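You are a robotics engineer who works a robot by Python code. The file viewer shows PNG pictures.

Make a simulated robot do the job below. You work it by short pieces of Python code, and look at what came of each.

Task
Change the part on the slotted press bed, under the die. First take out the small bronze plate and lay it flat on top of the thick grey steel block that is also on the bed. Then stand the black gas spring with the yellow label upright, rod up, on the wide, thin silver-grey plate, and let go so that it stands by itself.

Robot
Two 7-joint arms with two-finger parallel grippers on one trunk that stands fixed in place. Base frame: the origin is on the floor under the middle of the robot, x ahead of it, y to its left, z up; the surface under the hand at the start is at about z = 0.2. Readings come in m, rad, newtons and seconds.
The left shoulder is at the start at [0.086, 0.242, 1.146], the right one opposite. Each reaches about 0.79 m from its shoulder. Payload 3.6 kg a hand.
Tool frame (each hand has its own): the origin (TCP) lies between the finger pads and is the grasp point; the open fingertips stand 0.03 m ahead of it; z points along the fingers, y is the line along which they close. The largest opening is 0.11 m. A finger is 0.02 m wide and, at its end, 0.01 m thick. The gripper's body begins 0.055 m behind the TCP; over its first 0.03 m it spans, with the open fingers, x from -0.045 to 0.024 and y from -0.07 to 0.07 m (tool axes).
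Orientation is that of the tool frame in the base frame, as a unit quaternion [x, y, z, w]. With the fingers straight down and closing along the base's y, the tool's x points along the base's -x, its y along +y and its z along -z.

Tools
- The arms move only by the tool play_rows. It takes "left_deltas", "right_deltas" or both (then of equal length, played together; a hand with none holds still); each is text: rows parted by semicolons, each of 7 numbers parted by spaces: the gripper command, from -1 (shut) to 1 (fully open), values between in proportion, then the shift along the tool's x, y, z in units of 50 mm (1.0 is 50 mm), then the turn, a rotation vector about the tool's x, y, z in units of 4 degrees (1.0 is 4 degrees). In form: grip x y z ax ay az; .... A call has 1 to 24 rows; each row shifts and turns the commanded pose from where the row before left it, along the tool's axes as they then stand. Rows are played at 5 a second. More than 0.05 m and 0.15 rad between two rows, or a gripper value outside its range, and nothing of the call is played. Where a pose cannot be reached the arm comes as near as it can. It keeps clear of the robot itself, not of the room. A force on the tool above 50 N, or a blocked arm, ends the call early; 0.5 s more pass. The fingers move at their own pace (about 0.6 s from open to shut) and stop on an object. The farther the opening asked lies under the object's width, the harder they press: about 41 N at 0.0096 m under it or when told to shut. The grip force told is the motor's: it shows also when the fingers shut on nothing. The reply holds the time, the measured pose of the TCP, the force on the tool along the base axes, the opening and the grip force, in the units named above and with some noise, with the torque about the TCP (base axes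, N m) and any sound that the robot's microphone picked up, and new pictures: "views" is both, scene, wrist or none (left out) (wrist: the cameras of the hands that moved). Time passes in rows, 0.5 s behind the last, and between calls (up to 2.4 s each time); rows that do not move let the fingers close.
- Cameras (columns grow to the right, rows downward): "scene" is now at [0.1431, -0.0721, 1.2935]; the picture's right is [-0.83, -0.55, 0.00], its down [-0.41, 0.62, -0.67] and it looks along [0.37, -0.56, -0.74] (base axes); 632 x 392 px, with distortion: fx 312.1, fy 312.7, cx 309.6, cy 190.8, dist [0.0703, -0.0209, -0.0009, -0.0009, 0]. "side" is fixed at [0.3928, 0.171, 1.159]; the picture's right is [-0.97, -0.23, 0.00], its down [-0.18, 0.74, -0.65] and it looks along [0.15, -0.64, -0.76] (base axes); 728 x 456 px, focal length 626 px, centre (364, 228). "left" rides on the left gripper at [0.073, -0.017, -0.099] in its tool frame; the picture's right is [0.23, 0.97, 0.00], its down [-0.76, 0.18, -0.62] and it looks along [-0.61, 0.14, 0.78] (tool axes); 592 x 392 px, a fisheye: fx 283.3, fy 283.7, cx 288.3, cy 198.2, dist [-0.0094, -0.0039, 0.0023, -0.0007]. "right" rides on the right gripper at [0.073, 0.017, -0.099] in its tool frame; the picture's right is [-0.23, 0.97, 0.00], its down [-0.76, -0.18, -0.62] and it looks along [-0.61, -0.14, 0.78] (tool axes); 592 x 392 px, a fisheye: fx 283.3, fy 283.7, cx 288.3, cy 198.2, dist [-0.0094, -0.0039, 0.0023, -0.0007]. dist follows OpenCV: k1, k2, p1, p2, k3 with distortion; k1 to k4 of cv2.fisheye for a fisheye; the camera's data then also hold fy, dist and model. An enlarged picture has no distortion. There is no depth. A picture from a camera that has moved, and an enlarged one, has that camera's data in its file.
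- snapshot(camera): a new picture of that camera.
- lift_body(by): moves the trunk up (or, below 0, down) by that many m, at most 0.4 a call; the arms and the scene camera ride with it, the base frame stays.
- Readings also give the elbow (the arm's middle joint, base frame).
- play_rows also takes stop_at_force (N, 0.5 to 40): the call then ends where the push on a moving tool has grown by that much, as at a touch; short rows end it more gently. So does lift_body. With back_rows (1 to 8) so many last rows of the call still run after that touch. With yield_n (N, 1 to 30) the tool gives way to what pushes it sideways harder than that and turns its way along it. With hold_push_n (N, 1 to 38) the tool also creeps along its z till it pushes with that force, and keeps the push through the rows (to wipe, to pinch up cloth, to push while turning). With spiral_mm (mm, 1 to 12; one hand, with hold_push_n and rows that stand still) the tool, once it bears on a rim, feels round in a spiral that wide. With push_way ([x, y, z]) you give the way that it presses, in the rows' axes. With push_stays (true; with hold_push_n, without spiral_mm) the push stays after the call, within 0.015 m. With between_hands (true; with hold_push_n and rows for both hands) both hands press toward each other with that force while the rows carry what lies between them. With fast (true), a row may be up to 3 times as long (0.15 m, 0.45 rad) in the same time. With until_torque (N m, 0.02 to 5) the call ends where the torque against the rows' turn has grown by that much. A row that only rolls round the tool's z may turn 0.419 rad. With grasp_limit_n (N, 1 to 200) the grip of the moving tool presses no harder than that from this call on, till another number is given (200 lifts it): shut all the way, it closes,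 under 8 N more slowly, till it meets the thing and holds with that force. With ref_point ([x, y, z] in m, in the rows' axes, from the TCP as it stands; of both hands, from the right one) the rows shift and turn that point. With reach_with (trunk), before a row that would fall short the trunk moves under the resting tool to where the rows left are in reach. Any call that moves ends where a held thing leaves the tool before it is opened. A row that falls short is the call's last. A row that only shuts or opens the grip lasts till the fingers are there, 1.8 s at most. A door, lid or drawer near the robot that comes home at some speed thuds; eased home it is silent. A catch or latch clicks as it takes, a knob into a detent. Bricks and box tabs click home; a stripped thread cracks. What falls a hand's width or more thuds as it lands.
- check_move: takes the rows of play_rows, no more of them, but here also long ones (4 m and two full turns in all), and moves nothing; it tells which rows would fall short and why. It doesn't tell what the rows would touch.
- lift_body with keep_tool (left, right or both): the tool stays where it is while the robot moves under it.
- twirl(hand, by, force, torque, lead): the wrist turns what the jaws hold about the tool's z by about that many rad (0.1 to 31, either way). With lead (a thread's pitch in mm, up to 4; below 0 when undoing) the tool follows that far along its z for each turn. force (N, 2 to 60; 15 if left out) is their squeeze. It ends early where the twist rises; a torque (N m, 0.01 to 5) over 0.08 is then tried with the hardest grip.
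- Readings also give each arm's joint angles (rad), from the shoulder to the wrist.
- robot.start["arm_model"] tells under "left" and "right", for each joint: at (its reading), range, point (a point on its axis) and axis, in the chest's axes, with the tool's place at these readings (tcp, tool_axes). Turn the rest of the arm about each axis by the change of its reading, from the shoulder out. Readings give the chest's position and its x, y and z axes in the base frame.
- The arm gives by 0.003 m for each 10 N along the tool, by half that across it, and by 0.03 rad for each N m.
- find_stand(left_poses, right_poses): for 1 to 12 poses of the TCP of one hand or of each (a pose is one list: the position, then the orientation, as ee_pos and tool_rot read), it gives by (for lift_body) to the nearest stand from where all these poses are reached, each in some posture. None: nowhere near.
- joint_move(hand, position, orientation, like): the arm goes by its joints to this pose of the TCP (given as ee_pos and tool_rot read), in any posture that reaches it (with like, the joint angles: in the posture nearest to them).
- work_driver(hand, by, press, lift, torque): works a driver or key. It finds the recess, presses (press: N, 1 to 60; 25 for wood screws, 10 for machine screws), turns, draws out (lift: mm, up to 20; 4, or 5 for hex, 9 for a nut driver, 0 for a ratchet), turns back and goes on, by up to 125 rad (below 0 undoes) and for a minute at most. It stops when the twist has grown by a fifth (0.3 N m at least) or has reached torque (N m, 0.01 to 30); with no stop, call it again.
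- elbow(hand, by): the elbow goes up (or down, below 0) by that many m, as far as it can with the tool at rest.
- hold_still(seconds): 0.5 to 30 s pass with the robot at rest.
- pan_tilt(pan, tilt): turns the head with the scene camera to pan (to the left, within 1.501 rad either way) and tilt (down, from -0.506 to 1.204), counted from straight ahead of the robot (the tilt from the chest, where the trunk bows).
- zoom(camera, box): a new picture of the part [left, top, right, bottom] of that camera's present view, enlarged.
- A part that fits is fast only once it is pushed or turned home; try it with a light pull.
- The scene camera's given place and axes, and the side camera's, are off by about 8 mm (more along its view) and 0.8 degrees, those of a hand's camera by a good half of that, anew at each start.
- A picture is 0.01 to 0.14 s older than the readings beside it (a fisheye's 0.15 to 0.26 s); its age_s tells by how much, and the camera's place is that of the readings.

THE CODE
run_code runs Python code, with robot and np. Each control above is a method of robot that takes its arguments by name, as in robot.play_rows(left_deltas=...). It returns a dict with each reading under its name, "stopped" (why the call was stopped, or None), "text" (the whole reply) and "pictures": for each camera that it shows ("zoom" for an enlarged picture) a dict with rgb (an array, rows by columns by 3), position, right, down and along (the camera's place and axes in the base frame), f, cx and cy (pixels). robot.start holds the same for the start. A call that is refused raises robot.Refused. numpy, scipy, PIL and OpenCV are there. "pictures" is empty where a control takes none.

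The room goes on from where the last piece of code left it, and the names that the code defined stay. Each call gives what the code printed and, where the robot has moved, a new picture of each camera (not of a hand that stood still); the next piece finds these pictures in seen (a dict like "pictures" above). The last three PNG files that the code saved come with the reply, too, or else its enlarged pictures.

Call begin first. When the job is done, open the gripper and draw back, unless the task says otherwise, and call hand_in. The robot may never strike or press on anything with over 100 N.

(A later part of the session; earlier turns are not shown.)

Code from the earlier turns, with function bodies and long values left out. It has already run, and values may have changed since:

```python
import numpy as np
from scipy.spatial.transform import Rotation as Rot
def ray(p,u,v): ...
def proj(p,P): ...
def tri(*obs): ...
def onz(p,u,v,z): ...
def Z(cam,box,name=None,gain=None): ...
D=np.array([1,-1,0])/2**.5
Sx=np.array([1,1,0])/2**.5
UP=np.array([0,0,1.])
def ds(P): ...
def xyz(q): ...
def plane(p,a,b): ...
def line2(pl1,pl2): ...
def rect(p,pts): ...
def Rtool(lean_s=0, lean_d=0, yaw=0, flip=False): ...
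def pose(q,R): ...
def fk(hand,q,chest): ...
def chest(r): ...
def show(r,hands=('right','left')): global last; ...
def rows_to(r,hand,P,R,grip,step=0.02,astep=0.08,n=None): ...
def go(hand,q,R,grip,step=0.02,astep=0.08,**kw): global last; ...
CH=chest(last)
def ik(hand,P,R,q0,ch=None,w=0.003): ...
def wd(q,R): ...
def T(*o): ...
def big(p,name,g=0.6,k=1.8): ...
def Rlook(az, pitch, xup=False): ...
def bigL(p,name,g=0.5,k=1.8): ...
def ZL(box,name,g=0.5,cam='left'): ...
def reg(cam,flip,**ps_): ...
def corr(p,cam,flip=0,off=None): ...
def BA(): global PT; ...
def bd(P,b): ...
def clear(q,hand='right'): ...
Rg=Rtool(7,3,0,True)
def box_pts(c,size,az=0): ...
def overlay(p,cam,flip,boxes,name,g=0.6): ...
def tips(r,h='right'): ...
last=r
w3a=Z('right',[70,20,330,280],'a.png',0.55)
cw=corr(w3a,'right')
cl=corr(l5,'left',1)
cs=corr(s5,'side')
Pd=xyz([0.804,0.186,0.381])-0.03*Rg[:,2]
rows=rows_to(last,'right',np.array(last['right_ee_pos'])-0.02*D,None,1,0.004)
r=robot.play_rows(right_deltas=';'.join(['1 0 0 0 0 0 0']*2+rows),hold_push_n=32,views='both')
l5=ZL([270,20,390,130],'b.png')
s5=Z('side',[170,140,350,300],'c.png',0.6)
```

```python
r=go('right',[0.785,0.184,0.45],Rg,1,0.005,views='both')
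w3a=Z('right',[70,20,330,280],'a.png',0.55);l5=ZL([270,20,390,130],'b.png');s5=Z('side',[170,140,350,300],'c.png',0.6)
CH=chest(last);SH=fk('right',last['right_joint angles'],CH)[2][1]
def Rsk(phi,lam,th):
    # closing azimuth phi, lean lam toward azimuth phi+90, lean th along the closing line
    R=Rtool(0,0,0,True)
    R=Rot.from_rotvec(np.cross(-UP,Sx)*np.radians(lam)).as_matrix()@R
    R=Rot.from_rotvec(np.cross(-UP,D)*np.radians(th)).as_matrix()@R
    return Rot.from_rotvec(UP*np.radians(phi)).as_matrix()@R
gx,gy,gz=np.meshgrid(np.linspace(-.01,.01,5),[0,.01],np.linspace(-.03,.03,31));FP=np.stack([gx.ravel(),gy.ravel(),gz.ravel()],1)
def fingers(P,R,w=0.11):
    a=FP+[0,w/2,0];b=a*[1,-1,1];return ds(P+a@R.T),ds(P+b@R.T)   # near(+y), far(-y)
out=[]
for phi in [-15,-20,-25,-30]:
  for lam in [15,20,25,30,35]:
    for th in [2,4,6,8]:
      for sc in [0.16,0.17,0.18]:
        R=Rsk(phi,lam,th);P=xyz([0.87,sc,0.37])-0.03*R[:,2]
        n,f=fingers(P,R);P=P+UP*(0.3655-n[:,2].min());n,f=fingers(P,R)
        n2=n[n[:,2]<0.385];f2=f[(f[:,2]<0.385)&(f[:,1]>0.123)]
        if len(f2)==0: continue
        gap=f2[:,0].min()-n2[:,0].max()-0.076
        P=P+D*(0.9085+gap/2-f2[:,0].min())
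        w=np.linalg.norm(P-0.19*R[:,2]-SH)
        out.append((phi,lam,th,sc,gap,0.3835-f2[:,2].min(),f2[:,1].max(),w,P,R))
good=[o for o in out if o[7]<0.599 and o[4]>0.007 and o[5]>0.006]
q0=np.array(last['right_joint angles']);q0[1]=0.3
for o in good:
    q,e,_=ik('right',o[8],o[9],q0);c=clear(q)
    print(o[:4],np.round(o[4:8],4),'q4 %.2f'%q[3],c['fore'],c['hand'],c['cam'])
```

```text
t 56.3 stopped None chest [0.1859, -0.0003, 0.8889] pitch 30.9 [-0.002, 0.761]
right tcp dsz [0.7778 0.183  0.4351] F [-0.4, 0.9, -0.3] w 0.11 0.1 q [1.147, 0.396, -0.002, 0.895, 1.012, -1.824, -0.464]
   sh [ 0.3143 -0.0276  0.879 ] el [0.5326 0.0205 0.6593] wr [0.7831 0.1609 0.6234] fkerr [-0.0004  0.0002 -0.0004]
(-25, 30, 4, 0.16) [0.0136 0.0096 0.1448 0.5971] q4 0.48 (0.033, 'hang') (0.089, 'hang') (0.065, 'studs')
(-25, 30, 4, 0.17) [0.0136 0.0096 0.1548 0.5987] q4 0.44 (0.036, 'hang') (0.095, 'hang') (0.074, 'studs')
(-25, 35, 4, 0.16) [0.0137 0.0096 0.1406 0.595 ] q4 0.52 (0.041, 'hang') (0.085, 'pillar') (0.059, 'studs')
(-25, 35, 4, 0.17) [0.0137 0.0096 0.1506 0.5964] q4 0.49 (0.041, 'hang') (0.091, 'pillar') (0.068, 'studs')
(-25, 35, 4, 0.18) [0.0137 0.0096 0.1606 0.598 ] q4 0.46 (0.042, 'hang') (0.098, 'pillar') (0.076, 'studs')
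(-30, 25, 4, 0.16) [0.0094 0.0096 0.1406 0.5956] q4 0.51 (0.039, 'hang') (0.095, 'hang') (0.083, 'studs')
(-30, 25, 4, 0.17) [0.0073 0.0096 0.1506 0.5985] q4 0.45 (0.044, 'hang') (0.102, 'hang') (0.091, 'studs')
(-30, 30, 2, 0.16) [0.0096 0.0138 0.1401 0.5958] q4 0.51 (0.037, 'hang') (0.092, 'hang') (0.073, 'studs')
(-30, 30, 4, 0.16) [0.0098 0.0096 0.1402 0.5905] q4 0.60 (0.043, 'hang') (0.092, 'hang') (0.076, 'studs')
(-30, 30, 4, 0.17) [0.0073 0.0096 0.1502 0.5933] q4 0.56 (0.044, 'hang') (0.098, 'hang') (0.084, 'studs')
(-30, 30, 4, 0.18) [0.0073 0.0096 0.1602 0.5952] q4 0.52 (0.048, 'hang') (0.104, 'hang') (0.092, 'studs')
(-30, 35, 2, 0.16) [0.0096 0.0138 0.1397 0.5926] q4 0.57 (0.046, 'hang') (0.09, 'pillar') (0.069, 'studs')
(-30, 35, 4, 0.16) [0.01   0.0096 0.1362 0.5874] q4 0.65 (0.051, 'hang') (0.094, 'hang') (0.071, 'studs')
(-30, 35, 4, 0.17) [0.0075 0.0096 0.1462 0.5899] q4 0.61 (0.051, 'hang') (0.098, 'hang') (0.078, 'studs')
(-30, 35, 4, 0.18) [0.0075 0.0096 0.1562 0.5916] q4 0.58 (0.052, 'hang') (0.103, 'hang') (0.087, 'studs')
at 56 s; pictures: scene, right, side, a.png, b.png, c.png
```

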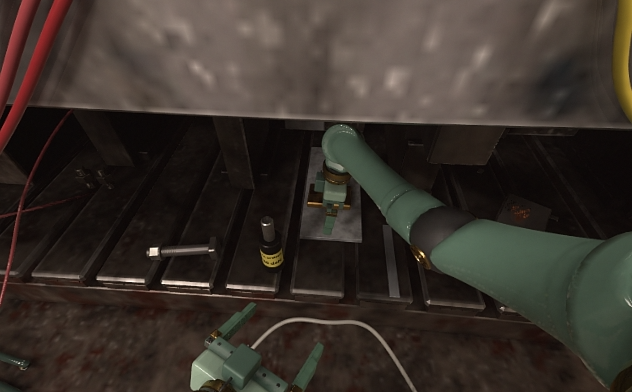

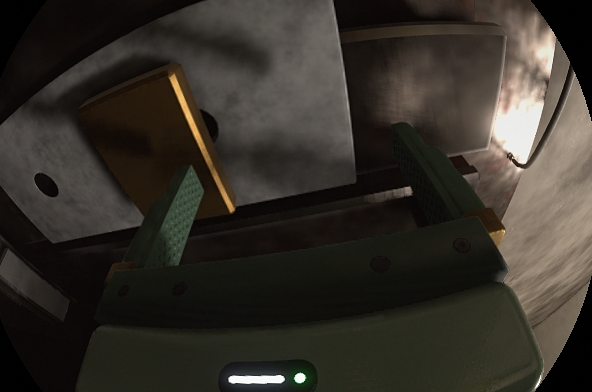

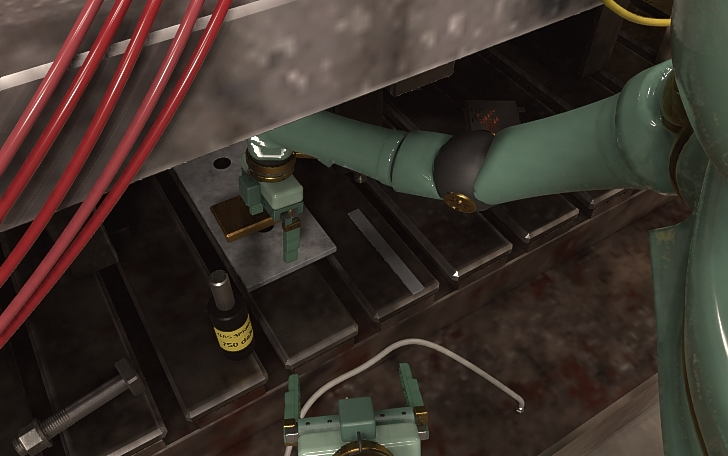

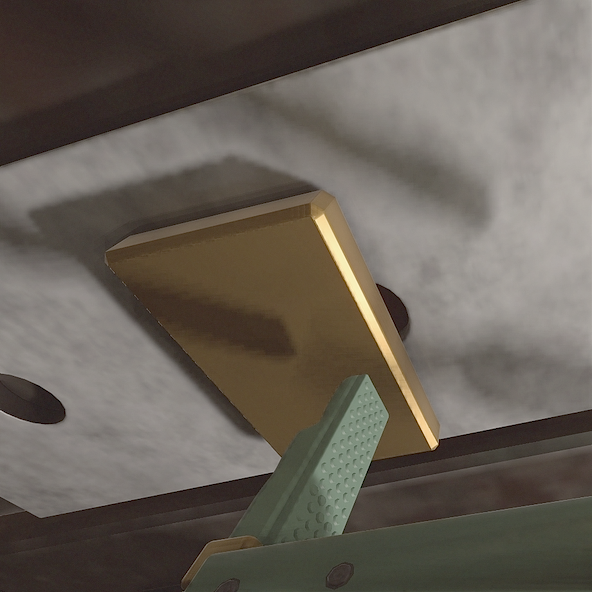

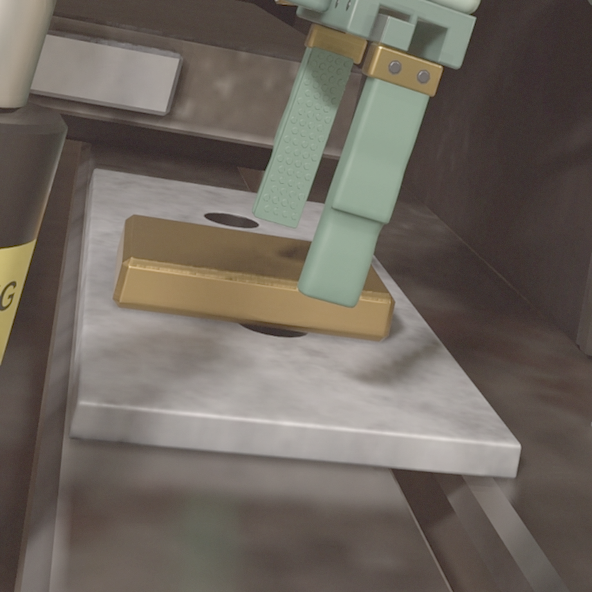

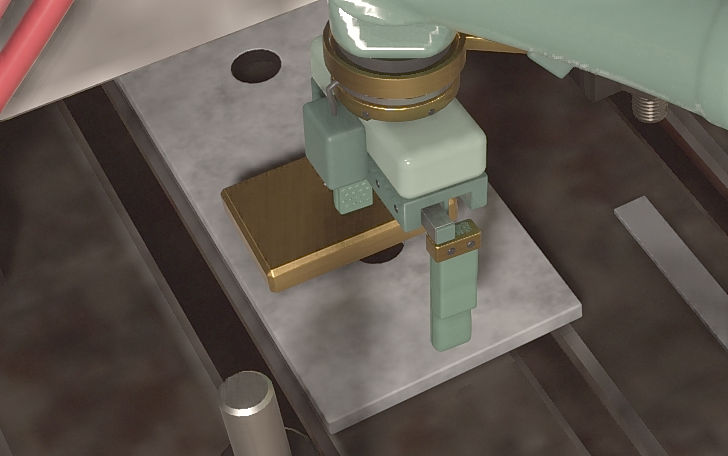

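```python
cw=corr(w3a,'right');cl=corr(l5,'left',1);cs=corr(s5,'side')
print('far edge',ds(onz(cw,108,264,0.3835)),ds(onz(cw,278,455,0.3835)),ds(onz(cs,226,187,0.3835)),ds(onz(cs,303,158,0.3835)))
print('near top edge',ds(onz(cw,313,215,0.3835)),ds(onz(cw,430,450,0.3835)),ds(onz(cs,272,268,0.3835)))
print('near bottom',ds(onz(cw,332,196,0.3655)),ds(onz(cw,439,432,0.3655)),ds(onz(cs,277,291,0.3645)))
print('right end',ds(onz(cw,318,191,0.3645)),ds(onz(cw,130,235,0.3645)))
out=[]
for phi in [-25,-27,-29]:
  for lam in [35,40,45]:
    for th in [2,3,4]:
      for sc in [0.175,0.185]:
        R=Rsk(phi,lam,th);P=xyz([0.87,sc,0.37])-0.03*R[:,2]
        n,f=fingers(P,R);P=P+UP*(0.3655-n[:,2].min());n,f=fingers(P,R)
        n2=n[n[:,2]<0.385];f2=f[(f[:,2]<0.385)&(f[:,1]>0.123)]
        gap=f2[:,0].min()-n2[:,0].max()-0.076
        P=P+D*(0.9085+gap/2-f2[:,0].min())
        w=np.linalg.norm(P-0.19*R[:,2]-SH)
        if w<0.5985 and gap>0.006:
            q,e,_=ik('right',P,R,q0);c=clear(q);q2,e,_=ik('right',P+0.015*UP,R,q0)
            print((phi,lam,th,sc),np.round([gap,0.3835-f2[:,2].min(),w],4),q.round(2),c['fore'][0],clear(q2)['fore'][0],c['hand'],c['cam'])
```

```text
far edge [0.9016 0.1294 0.3835] [0.9051 0.2254 0.3835] [0.9096 0.2407 0.3835] [0.9074 0.192  0.3835]
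near top edge [0.8298 0.131  0.3835] [0.8337 0.2412 0.3835] [0.8368 0.243  0.3835]
near bottom [0.8288 0.1311 0.3655] [0.833  0.2473 0.3655] [0.8358 0.2438 0.3645]
right end [0.8329 0.1288 0.3645] [0.904  0.1267 0.3645]
(-25, 35, 4, 0.175) [0.0137 0.0096 0.5972] [ 1.19  0.46  0.19  0.48  1.08 -1.   -0.92] 0.041 0.038 (0.095, 'pillar') (0.072, 'studs')
(-25, 40, 4, 0.175) [0.0133 0.0096 0.5969] [ 1.16  0.46  0.27  0.48  1.16 -0.98 -1.05] 0.048 0.046 (0.09, 'pillar') (0.068, 'studs')
(-25, 40, 4, 0.185) [0.0133 0.0096 0.5983] [ 1.19  0.45  0.25  0.45  1.15 -0.95 -1.06] 0.048 0.046 (0.096, 'pillar') (0.076, 'studs')
(-25, 45, 4, 0.175) [0.0136 0.0096 0.5982] [ 1.15  0.45  0.36  0.45  1.25 -0.96 -1.21] 0.057 0.056 (0.087, 'pillar') (0.065, 'studs')
(-27, 35, 3, 0.175) [0.0102 0.0117 0.5976] [ 1.2   0.46  0.19  0.47  1.07 -0.99 -0.89] 0.042 0.039 (0.095, 'pillar') (0.075, 'studs')
(-27, 35, 4, 0.175) [0.0113 0.0096 0.5945] [ 1.16  0.45  0.19  0.53  1.05 -0.99 -0.85] 0.046 0.042 (0.099, 'hang') (0.076, 'studs')
(-27, 35, 4, 0.185) [0.0113 0.0096 0.5962] [ 1.19  0.44  0.17  0.5   1.04 -0.97 -0.86] 0.048 0.045 (0.104, 'hang') (0.085, 'studs')
(-27, 40, 3, 0.175) [0.0103 0.0117 0.5966] [ 1.15  0.45  0.27  0.49  1.15 -0.96 -1.01] 0.05 0.047 (0.091, 'pillar') (0.071, 'studs')
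(-27, 40, 3, 0.185) [0.0103 0.0117 0.598 ] [ 1.18  0.44  0.25  0.46  1.14 -0.94 -1.02] 0.05 0.048 (0.097, 'pillar') (0.08, 'studs')
(-27, 40, 4, 0.175) [0.0109 0.0096 0.5939] [ 1.13  0.45  0.27  0.55  1.13 -0.96 -0.98] 0.054 0.05 (0.094, 'pillar') (0.072, 'studs')
(-27, 40, 4, 0.185) [0.0109 0.0096 0.5953] [ 1.15  0.44  0.25  0.52  1.12 -0.94 -0.99] 0.054 0.05 (0.1, 'pillar') (0.081, 'studs')
(-27, 45, 3, 0.175) [0.0097 0.0117 0.5977] [ 1.14  0.45  0.35  0.47  1.24 -0.94 -1.17] 0.058 0.057 (0.089, 'pillar') (0.068, 'studs')
(-27, 45, 4, 0.175) [0.0111 0.0096 0.5949] [ 1.11  0.43  0.35  0.53  1.22 -0.94 -1.14] 0.063 0.06 (0.092, 'pillar') (0.069, 'studs')
(-27, 45, 4, 0.185) [0.0111 0.0096 0.5961] [ 1.13  0.43  0.34  0.5   1.21 -0.92 -1.14] 0.062 0.059 (0.097, 'pillar') (0.078, 'studs')
(-29, 35, 2, 0.175) [0.0071 0.0138 0.5977] [ 1.2   0.46  0.19  0.47  1.06 -0.98 -0.85] 0.043 0.04 (0.096, 'pillar') (0.078, 'studs')
(-29, 35, 3, 0.175) [0.0076 0.0117 0.595 ] [ 1.17  0.45  0.19  0.52  1.04 -0.98 -0.82] 0.046 0.043 (0.1, 'hang') (0.079, 'studs')
(-29, 35, 3, 0.185) [0.0076 0.0117 0.5967] [ 1.19  0.44  0.17  0.49  1.03 -0.96 -0.82] 0.048 0.045 (0.105, 'hang') (0.088, 'studs')
(-29, 35, 4, 0.175) [0.0088 0.0096 0.592 ] [ 1.14  0.45  0.19  0.58  1.02 -0.99 -0.79] 0.05 0.045 (0.1, 'hang') (0.08, 'studs')
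(-29, 35, 4, 0.185) [0.0088 0.0096 0.5937] [ 1.16  0.44  0.17  0.55  1.01 -0.96 -0.79] 0.052 0.048 (0.105, 'hang') (0.089, 'studs')
(-29, 40, 2, 0.175) [0.0064 0.0138 0.5965] [ 1.15  0.45  0.27  0.49  1.14 -0.95 -0.97] 0.051 0.049 (0.093, 'pillar') (0.074, 'studs')
(-29, 40, 2, 0.185) [0.0064 0.0138 0.598 ] [ 1.18  0.44  0.25  0.46  1.13 -0.93 -0.98] 0.051 0.049 (0.099, 'pillar') (0.083, 'studs')
(-29, 40, 3, 0.175) [0.0077 0.0117 0.5936] [ 1.12  0.44  0.27  0.55  1.12 -0.95 -0.94] 0.055 0.051 (0.096, 'pillar') (0.075, 'studs')
(-29, 40, 3, 0.185) [0.0077 0.0117 0.5951] [ 1.15  0.43  0.25  0.52  1.11 -0.93 -0.94] 0.055 0.052 (0.102, 'pillar') (0.084, 'studs')
(-29, 40, 4, 0.175) [0.0083 0.0096 0.591 ] [ 1.1   0.44  0.27  0.6   1.1  -0.95 -0.92] 0.058 0.053 (0.099, 'pillar') (0.076, 'studs')
(-29, 40, 4, 0.185) [0.0083 0.0096 0.5925] [ 1.12  0.43  0.25  0.57  1.09 -0.93 -0.92] 0.058 0.054 (0.105, 'pillar') (0.085, 'studs')
(-29, 45, 2, 0.175) [0.0064 0.0138 0.597 ] [ 1.13  0.44  0.35  0.48  1.22 -0.93 -1.12] 0.061 0.059 (0.091, 'pillar') (0.072, 'studs')
(-29, 45, 2, 0.185) [0.0064 0.0138 0.5983] [ 1.15  0.43  0.33  0.45  1.22 -0.9  -1.13] 0.06 0.059 (0.096, 'pillar') (0.08, 'studs')
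(-29, 45, 3, 0.175) [0.0071 0.0117 0.5945] [ 1.1   0.43  0.35  0.53  1.21 -0.93 -1.1 ] 0.064 0.061 (0.094, 'pillar') (0.073, 'studs')
(-29, 45, 3, 0.185) [0.0071 0.0117 0.5957] [ 1.13  0.42  0.33  0.51  1.2  -0.9  -1.1 ] 0.063 0.061 (0.099, 'pillar') (0.081, 'studs')
(-29, 45, 4, 0.175) [0.0086 0.0096 0.5916] [ 1.08  0.42  0.35  0.59  1.19 -0.92 -1.07] 0.068 0.063 (0.097, 'pillar') (0.074, 'studs')
(-29, 45, 4, 0.185) [0.0086 0.0096 0.5929] [ 1.1   0.41  0.33  0.56  1.18 -0.9  -1.07] 0.067 0.063 (0.102, 'pillar') (0.082, 'studs')
at 56 s; pictures: none, as the robot has not moved
```

```python
def go2(hand,q,R,grip,step=0.02,astep=0.08,**kw):
    # move, then take out what is left between reading and aim
    r=go(hand,q,R,grip,step,astep,**kw)
    if not r['stopped'] and np.linalg.norm(ds(r[hand+'_ee_pos'])-q)>0.003: r=go(hand,q,R,grip,0.004,0.02,**kw)
    return r
Rs=Rsk(-27,43,3.5);P=xyz([0.87,0.18,0.37])-0.03*Rs[:,2]
n,f=fingers(P,Rs);P=P+UP*(0.3655-n[:,2].min());n,f=fingers(P,Rs)
n2=n[n[:,2]<0.385];f2=f[(f[:,2]<0.385)]
P=P+D*(0.869-(f2[:,0].min()+n2[:,0].max())/2);Ps=P;n,f=fingers(P,Rs)
print(ds(Ps),'near max d',n[n[:,2]<0.385][:,0].max(),'far min d',f[f[:,2]<0.385][:,0].min(),f[:,2].min(),np.linalg.norm(P-0.19*Rs[:,2]-SH))
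print(robot.check_move(right_deltas=';'.join(rows_to(last,'right',Ps,Rs,1)))['text'])
r=go2('right',ds(Ps)+[-0.07,0.0,0.035],Rs,1,0.01,0.05,views='both');print(clear(last['right_joint angles']))
l6=robot.snapshot(camera='left')['pictures']['left'];bigL(l6,'a.png')
```

```text
[0.8613 0.1624 0.3982] near max d 0.8258305717884971 far min d 0.912169428211503 0.3728258247441828 0.5951133969283794
every row is in reach
t 60.0 stopped None chest [0.1858, -0.0002, 0.8889] pitch 30.9 [-0.002, 0.761]
right tcp dsz [0.7917 0.1603 0.433 ] F [0.3, -0.3, -0.7] w 0.11 0.0 q [0.731, 0.349, 0.328, 1.265, 1.096, -1.161, -0.583]
   sh [ 0.3142 -0.0276  0.879 ] el [ 0.4541 -0.0511  0.5997] wr [0.724  0.0495 0.5707] fkerr [ 0.0004  0.0015 -0.0004]
{'up': (0.088, 'die'), 'fore': (0.073, 'hang'), 'hand': (0.077, 'hang'), 'cam': (0.129, 'studs')}
at 60 s; pictures: scene, right, side, a.png
```

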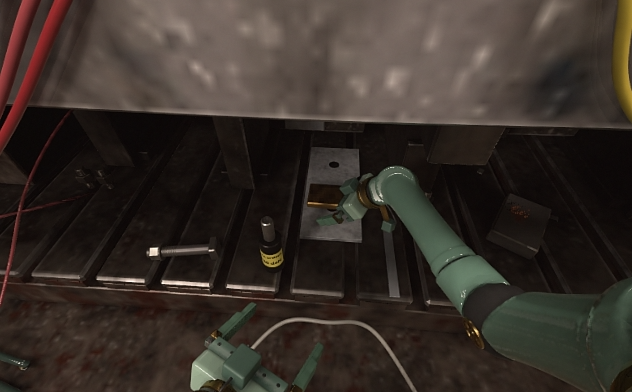

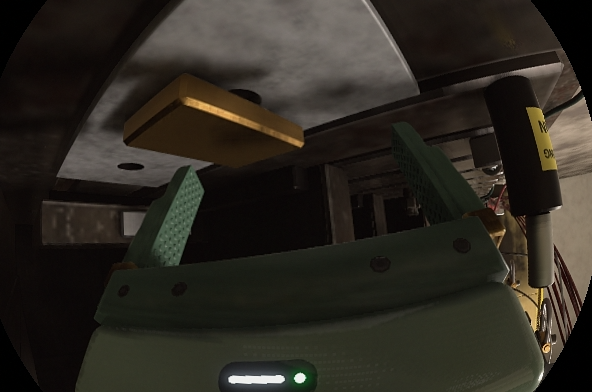

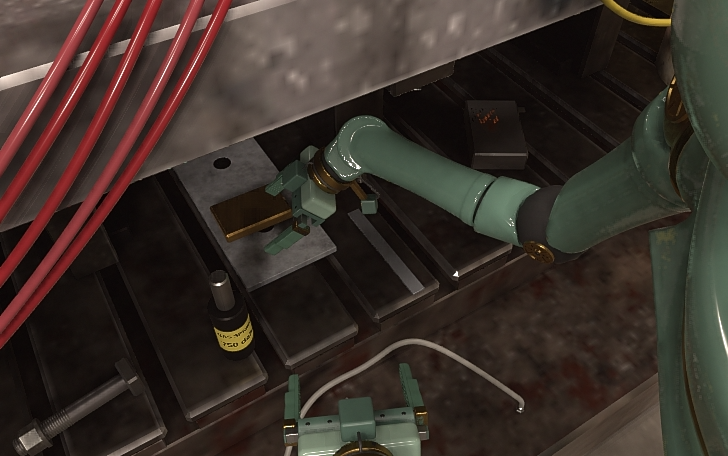

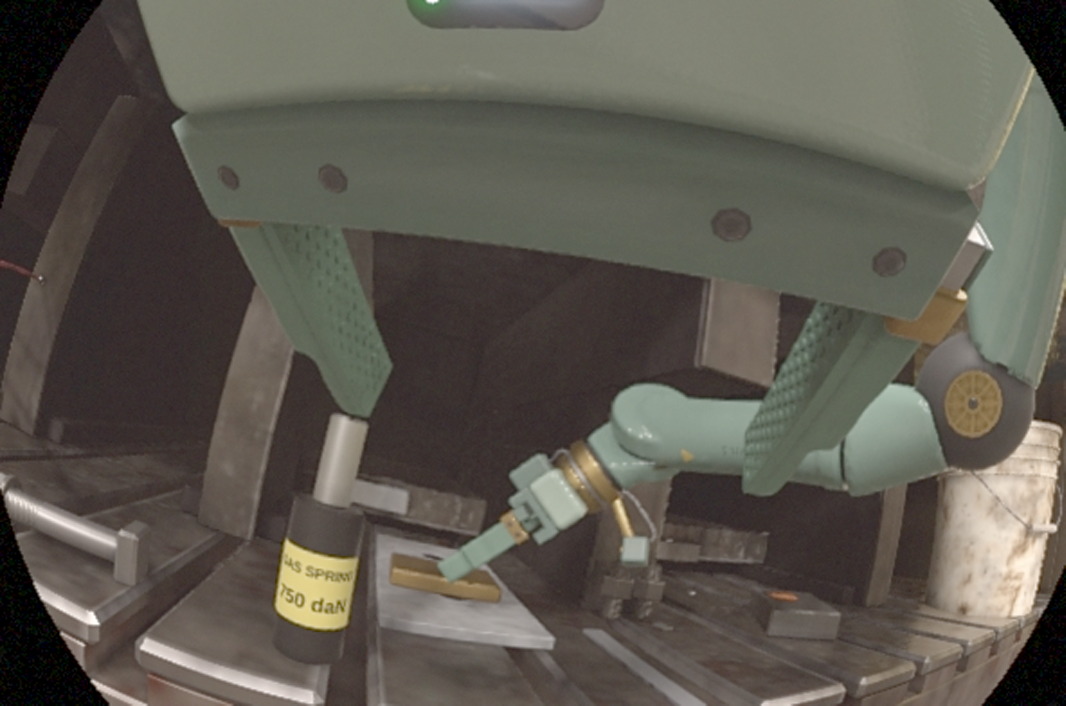

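```python
r=go('right',ds(Ps)+[-0.03,0.0,0.02],Rs,1,0.005,stop_at_force=6);print(clear(last['right_joint angles']))
if not r['stopped']:
    r=go('right',ds(Ps)+[0,0.0,0.017],Rs,1,0.004,stop_at_force=6,views='both');print(clear(last['right_joint angles']))
def fing(r):
    return fingers(np.array(r['right_ee_pos']),Rot.from_quat(r['right_tool_rot']).as_matrix(),r['right_gripper_width'])
n,f=fing(last);print('near low',n[n[:,2].argmin()],'far low',f[f[:,2].argmin()])
l6=ZL([130,20,390,230],'a.png')
w4=Z('right',[130,60,450,300],'b.png',0.5)
```

```text
t 62.2 stopped None chest [0.1859, -0.0003, 0.8889] pitch 30.9 [-0.002, 0.761]
right tcp dsz [0.83   0.1631 0.417 ] F [-0.2, 0.4, -0.2] w 0.11 0.0 q [0.902, 0.396, 0.309, 0.951, 1.14, -1.08, -0.766]
   sh [ 0.3143 -0.0276  0.879 ] el [ 0.495  -0.0288  0.6229] wr [0.765  0.0507 0.5555] fkerr [ 0.0002 -0.0006 -0.0003]
{'up': (0.078, 'die'), 'fore': (0.072, 'hang'), 'hand': (0.092, 'hang'), 'cam': (0.095, 'studs')}
t 64.1 stopped None chest [0.1859, -0.0002, 0.8889] pitch 30.9 [-0.002, 0.761]
right tcp dsz [0.8626 0.1634 0.4168] F [-0.5, -0.3, 1.0] w 0.11 0.1 q [1.072, 0.436, 0.293, 0.675, 1.159, -1.012, -0.932]
   sh [ 0.3143 -0.0275  0.879 ] el [ 0.5301 -0.0088  0.6527] wr [0.7957 0.0534 0.5558] fkerr [0.0008 0.0008 0.0002]
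{'up': (0.067, 'die'), 'fore': (0.053, 'hang'), 'hand': (0.093, 'hang'), 'cam': (0.076, 'studs')}
near low [0.8124 0.2035 0.3837] far low [0.9191 0.1492 0.3917]
at 64 s; pictures: scene, right, side, a.png, b.png
```

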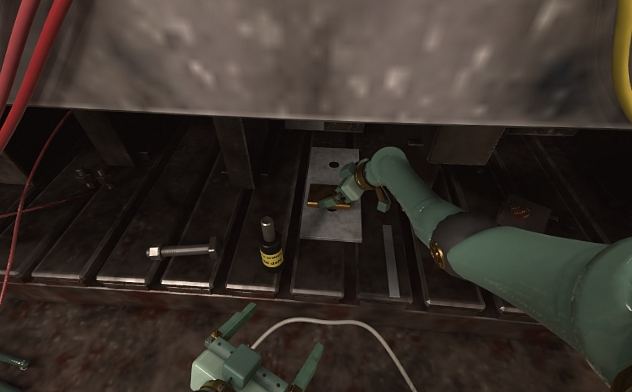

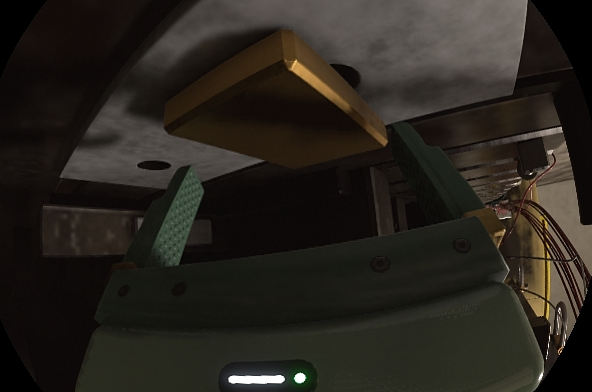

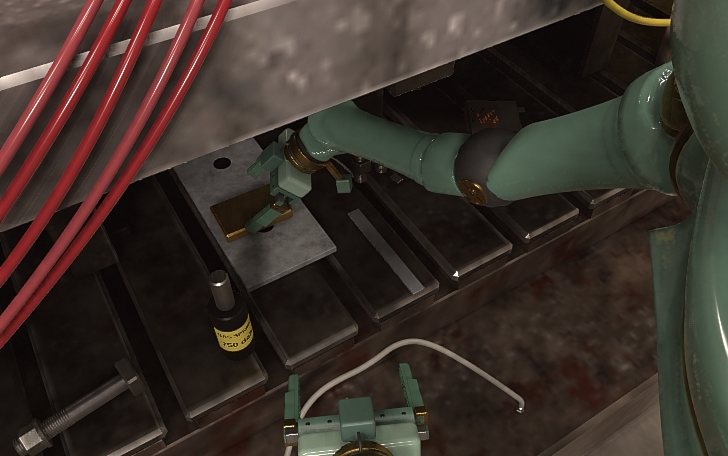

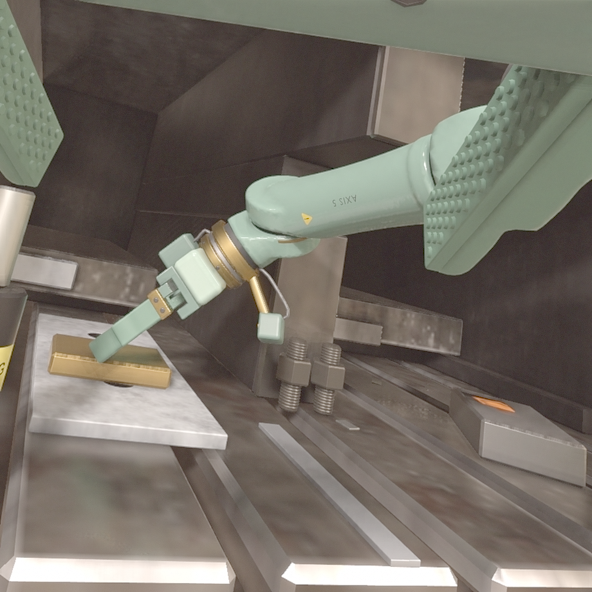

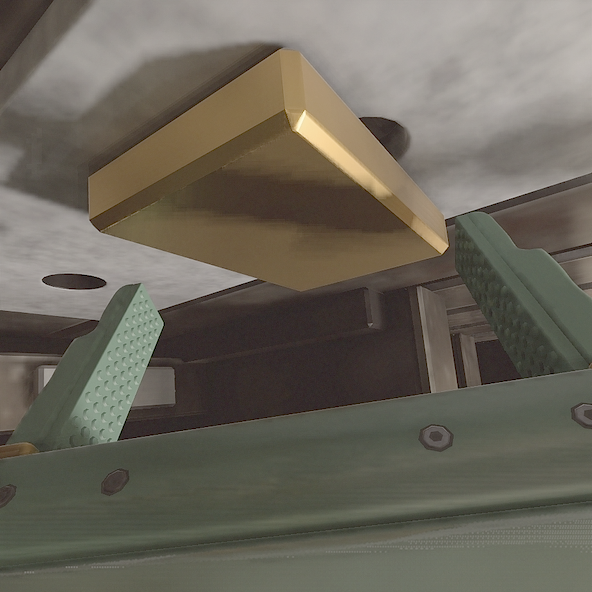

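```python
r=go('right',ds(Ps)+[0,0.0,-0.002],Rs,1,0.002,stop_at_force=4,views='both')
n,f=fing(last);print('near low',n[n[:,2].argmin()],'far low',f[f[:,2].argmin()]);print(clear(last['right_joint angles']))
l6=ZL([250,20,390,140],'a.png')
w4=Z('right',[130,60,450,300],'b.png',0.5)
```

```text
t 66.9 stopped None chest [0.1858, -0.0002, 0.889] pitch 30.9 [-0.002, 0.761]
right tcp dsz [0.861  0.1609 0.3945] F [0.3, -0.1, 0.5] w 0.11 0.1 q [1.141, 0.438, 0.312, 0.476, 1.201, -0.927, -1.119]
   sh [ 0.3142 -0.0276  0.8791] el [0.5413 0.0008 0.6651] wr [0.7939 0.0501 0.5326] fkerr [ 0.0006  0.0017 -0.0001]
near low [0.8108 0.2013 0.3619] far low [0.9175 0.147  0.3692]
{'up': (0.062, 'die'), 'fore': (0.059, 'hang'), 'hand': (0.095, 'pillar'), 'cam': (0.075, 'studs')}
at 67 s; pictures: scene, right, side, a.png, b.png
```

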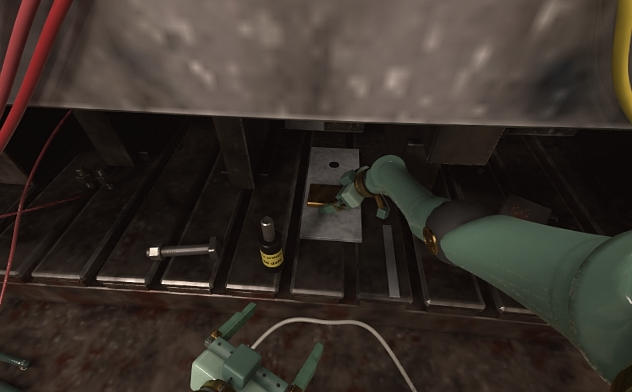

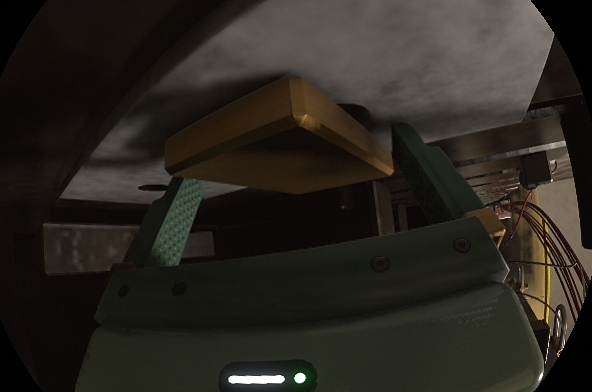

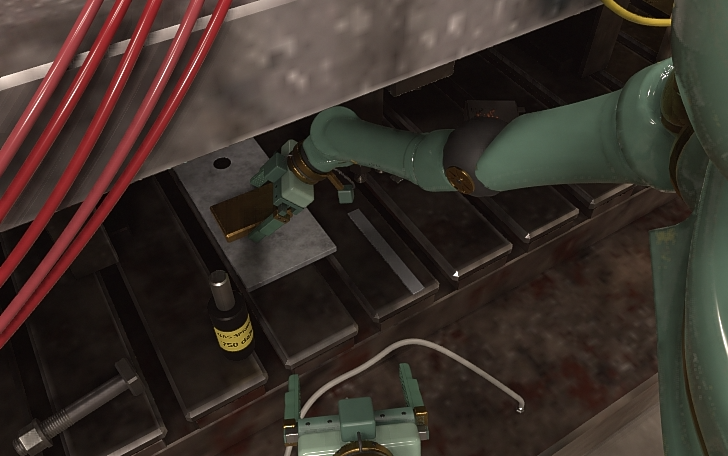

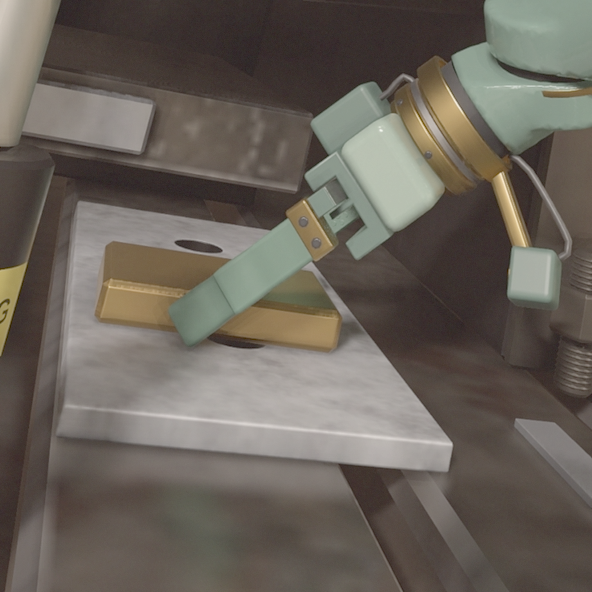

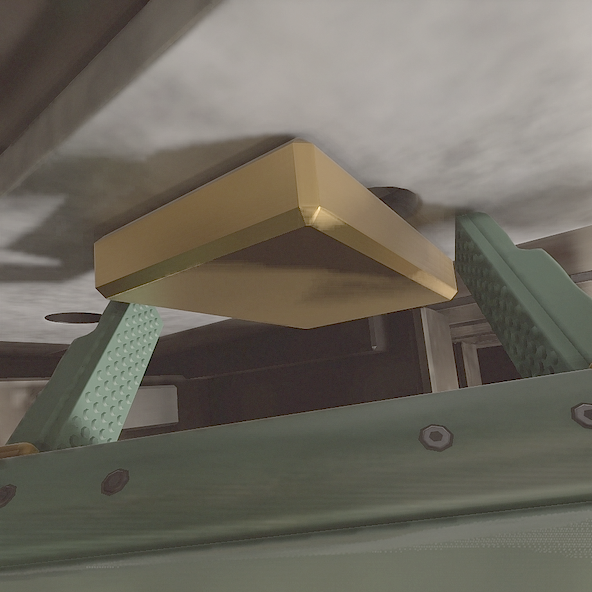

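```python
up=Rs.T@UP*0.001/0.05
rows=['1 %.4f %.4f %.4f 0 0 0'%tuple(up)]+['%.3f 0 0 0 0 0 0'%g for g in np.linspace(0.9,0.1,11)]+['0.1 0 0 0 0 0 0']*2
r=robot.play_rows(right_deltas=';'.join(rows),grasp_limit_n=28,views='both');show(r,('right',));print(r['right_torque'])
l6=ZL([250,20,390,140],'a.png')
s5=Z('side',[170,140,350,300],'c.png',0.6)
```

```text
t 71.0 stopped None chest [0.1846, 0.0001, 0.8892] pitch 30.9 [-0.002, 0.761]
right tcp dsz [0.8596 0.1607 0.3984] F [-3.7, -1.1, 4.9] w 0.0839 22.0 q [1.134, 0.44, 0.311, 0.496, 1.201, -0.942, -1.107]
   sh [ 0.3131 -0.0282  0.8794] el [ 0.5396 -0.0013  0.6645] wr [0.7941 0.0485 0.5359] fkerr [ 0.0006  0.     -0.0006]
[-0.09, -0.04, 0.24]
at 71 s; pictures: scene, right, side, a.png, c.png
```

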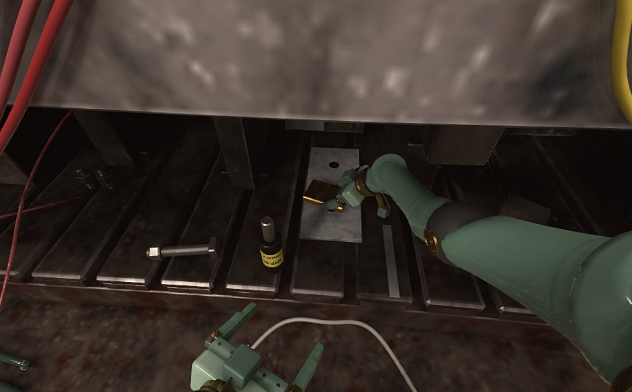

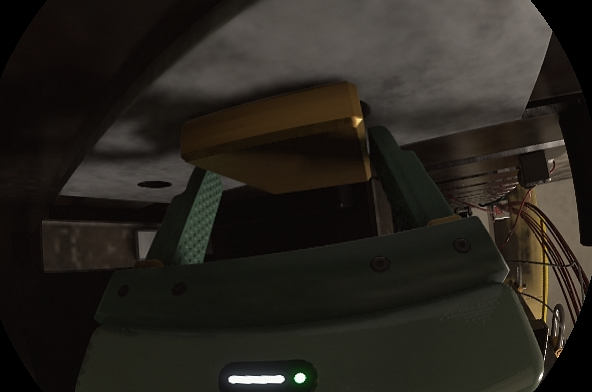

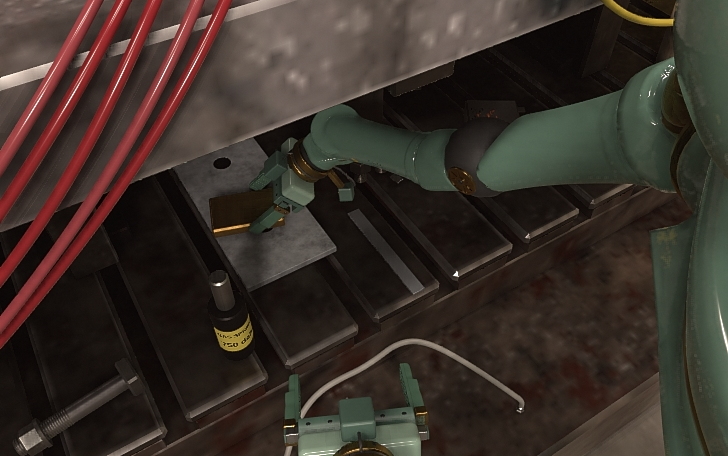

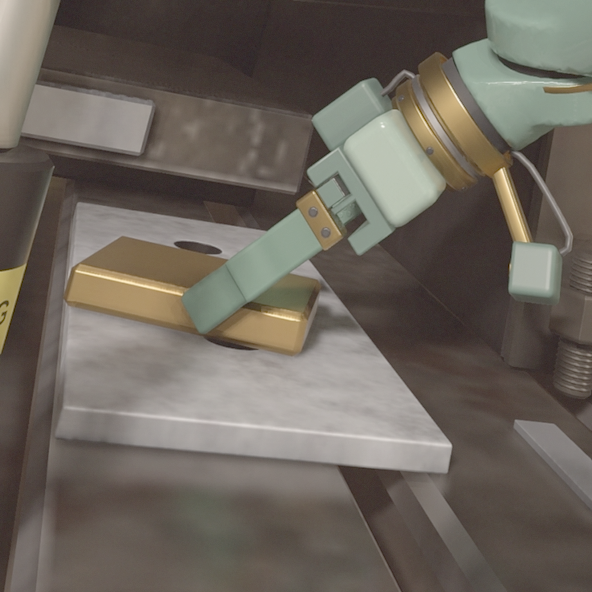

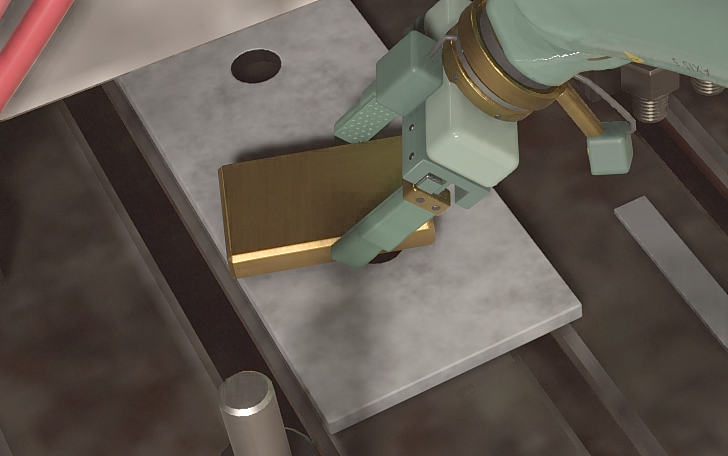

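```python
c=ds(last['right_ee_pos'])
r=go('right',c+[-0.04,-0.004,0],None,0.1,0.004,stop_at_force=25);print(clear(last['right_joint angles']))
if not r['stopped']:
    c=ds(last['right_ee_pos'])
    r=go('right',c+[-0.044,-0.004,0],None,0.1,0.004,stop_at_force=25,views='both')
l6=ZL([250,0,400,140],'a.png')
s5=Z('side',[170,140,350,300],'c.png',0.6)
```

```text
t 73.6 stopped None chest [0.1849, -0.0, 0.8891] pitch 30.9 [-0.002, 0.761]
right tcp dsz [0.8215 0.1588 0.3976] F [4.5, -2.8, 6.2] w 0.0801 23.1 q [0.88, 0.384, 0.316, 0.916, 1.161, -1.016, -0.838]
   sh [ 0.3134 -0.0281  0.8793] el [ 0.4882 -0.0306  0.6192] wr [0.7549 0.045  0.5358] fkerr [ 0.0002 -0.0011  0.0013]
{'up': (0.08, 'die'), 'fore': (0.089, 'hang'), 'hand': (0.11, 'hang'), 'cam': (0.099, 'studs')}
t 76.3 stopped None chest [0.1847, -0.0, 0.8893] pitch 30.9 [-0.002, 0.761]
right tcp dsz [0.7775 0.1543 0.3975] F [3.8, -5.6, 5.1] w 0.08 22.1 q [0.707, 0.319, 0.346, 1.183, 1.112, -1.063, -0.705]
   sh [ 0.3133 -0.0283  0.8795] el [ 0.443  -0.0503  0.5951] wr [0.7111 0.041  0.535 ] fkerr [ 0.0007 -0.0006  0.0007]
at 76 s; pictures: scene, right, side, a.png, c.png
```

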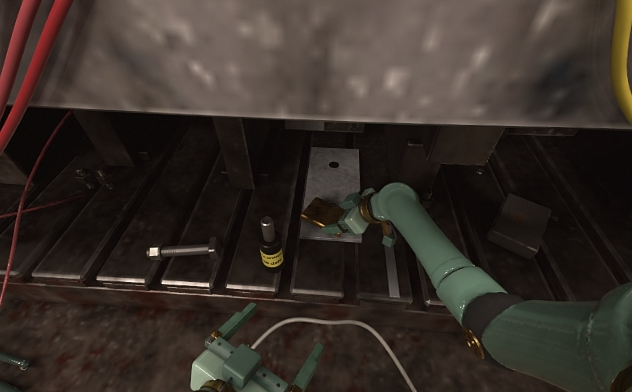

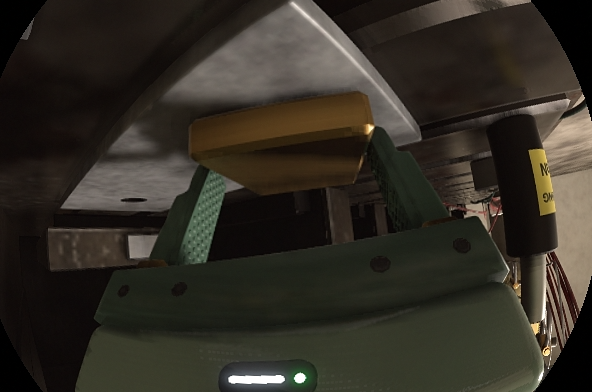

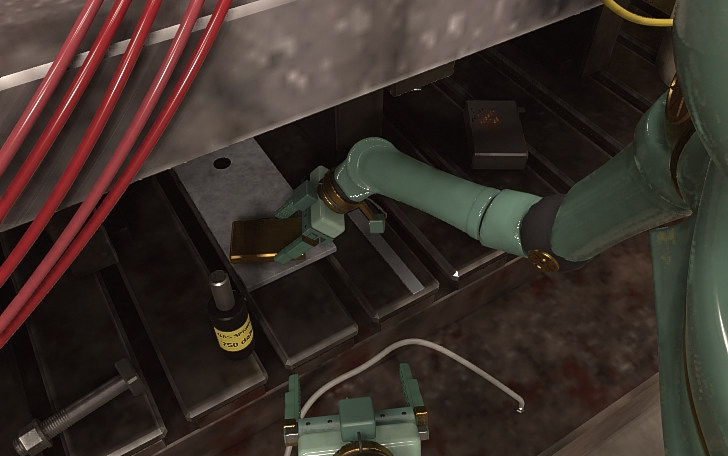

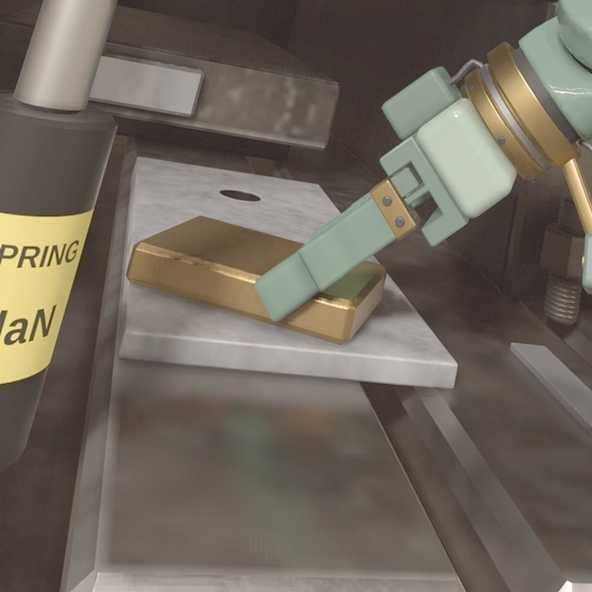

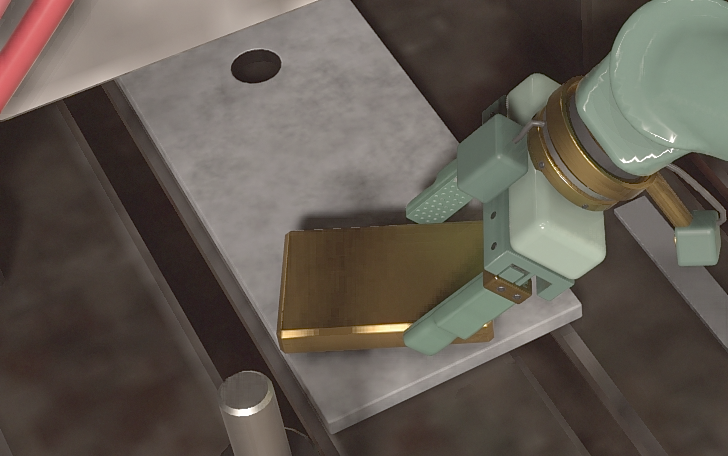

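```python
r=robot.play_rows(right_deltas=';'.join('%.2f 0 0 0 0 0 0'%g for g in [0.4,0.6,0.8,1,1]),grasp_limit_n=200);last=r
c=ds(last['right_ee_pos'])
r=go('right',c+[0,0,0.04],None,1,0.006)
Rg=Rsk(-25,8,0)
r=go2('right',np.array([0.793,0.183,0.437]),Rg,1,0.01,0.05,views='both');print(clear(last['right_joint angles']))
w5=Z('right',[150,0,430,260],'a.png',0.55);l6=ZL([250,0,400,140],'b.png');s5=Z('side',[170,140,350,300],'c.png',0.6)
```

```text
t 80.7 stopped None chest [0.185, -0.0001, 0.8892] pitch 30.9 [-0.002, 0.761]
right tcp dsz [0.7758 0.1551 0.4355] F [-0.3, -0.1, -0.4] w 0.11 0.0 q [0.667, 0.339, 0.339, 1.356, 1.1, -1.178, -0.545]
   sh [ 0.3136 -0.0281  0.8793] el [ 0.439  -0.0624  0.5942] wr [0.7081 0.0423 0.5735] fkerr [-0.0005  0.0002  0.0005]
t 83.6 stopped None chest [0.1843, -0.0005, 0.8904] pitch 30.9 [-0.002, 0.761]
right tcp dsz [0.7937 0.1837 0.4373] F [0.0, -0.2, 0.1] w 0.11 0.1 q [1.134, 0.368, 0.068, 0.92, 0.878, -1.738, -0.089]
   sh [ 0.3134 -0.0289  0.8806] el [0.5262 0.0225 0.6564] wr [0.7806 0.1573 0.6262] fkerr [-0.0021 -0.0006  0.0009]
{'up': (0.067, 'die'), 'fore': (0.087, 'hang'), 'hand': (0.138, 'hang'), 'cam': (0.149, 'hang')}
at 84 s; pictures: scene, right, side, a.png, b.png, c.png
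```

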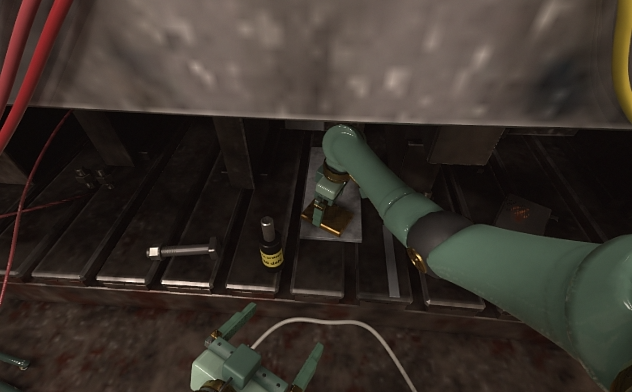

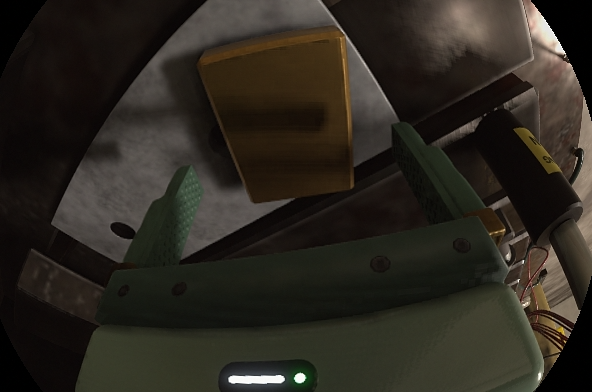

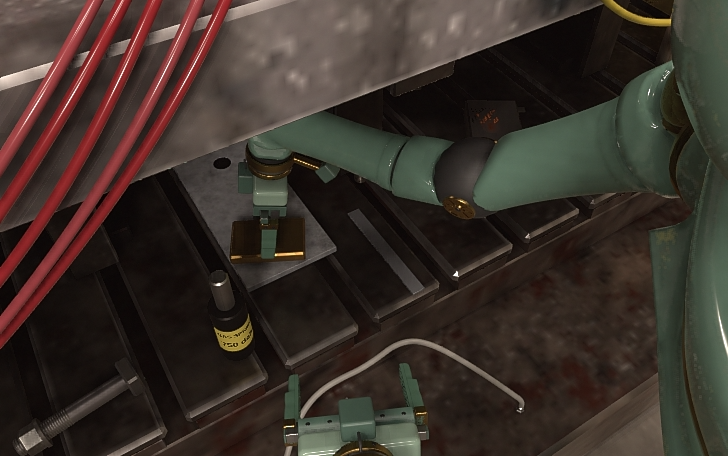

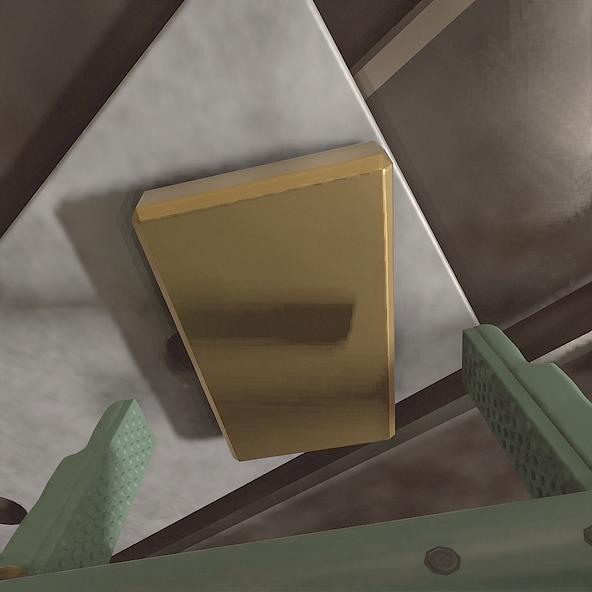

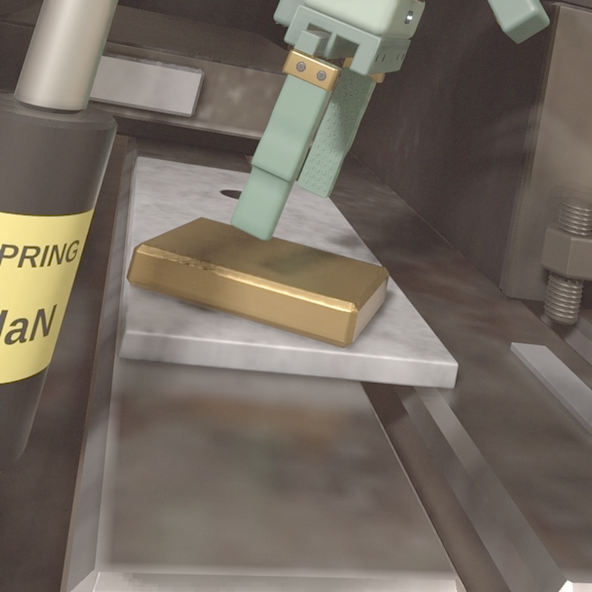

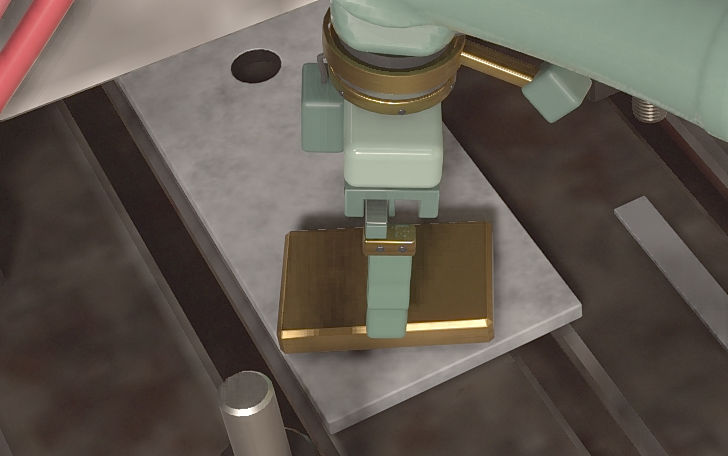

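```python
cw=corr(w5,'right');cs=corr(s5,'side')
A=np.array([ds(onz(cw,u,v,0.3835)) for u,v in [(384,168),(388,439),(240,460),(141,222)]])
B=np.array([ds(onz(cs,u,v,0.3835)) for u,v in [(486,320),(283,329),(291,231),(485,223)]])
for X in (A,B):
    e=(X[1]-X[0]+X[2]-X[3])/2;e2=(X[3]-X[0]+X[2]-X[1])/2
    print(X.mean(0),np.degrees(np.arctan2(e[1],e[0]))-90,np.linalg.norm(e),np.linalg.norm(e2))
print(A)
Cb=(2*A.mean(0)+B.mean(0))/3
Rg=Rsk(-25,8,0);Pg=xyz([Cb[0],Cb[1],0.3665])-0.03*Rg[:,2]
q,e,_=ik('right',Pg,Rg,np.array(last['right_joint angles']));print(q,e,clear(q))
# block
for k in ['kNL','kNR','kFL','kFR']: print(k,PT[k])
```

```text
[0.796  0.188  0.3835] -27.529628539379303 0.10739132344319002 0.07039008723677471
[0.7979 0.1897 0.3835] -28.63591562822497 0.1122993092628434 0.07264889369769129
[[0.7393 0.1566 0.3835]
 [0.7901 0.2515 0.3835]
 [0.8515 0.2196 0.3835]
 [0.8031 0.1241 0.3835]]
[ 1.1977  0.363   0.0102  0.6799  0.81   -1.5088 -0.2221] 6.1815246368471e-05 {'up': (0.063, 'die'), 'fore': (0.093, 'hang'), 'hand': (0.151, 'hang'), 'cam': (0.153, 'studs')}
kNL [ 0.7717 -0.2131  0.3897]
kNR [ 0.7233 -0.2946  0.3879]
kFL [ 0.8988 -0.2923  0.392 ]
kFR [ 0.8423 -0.3687  0.398 ]
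at 84 s; pictures: none, as the robot has not moved
```

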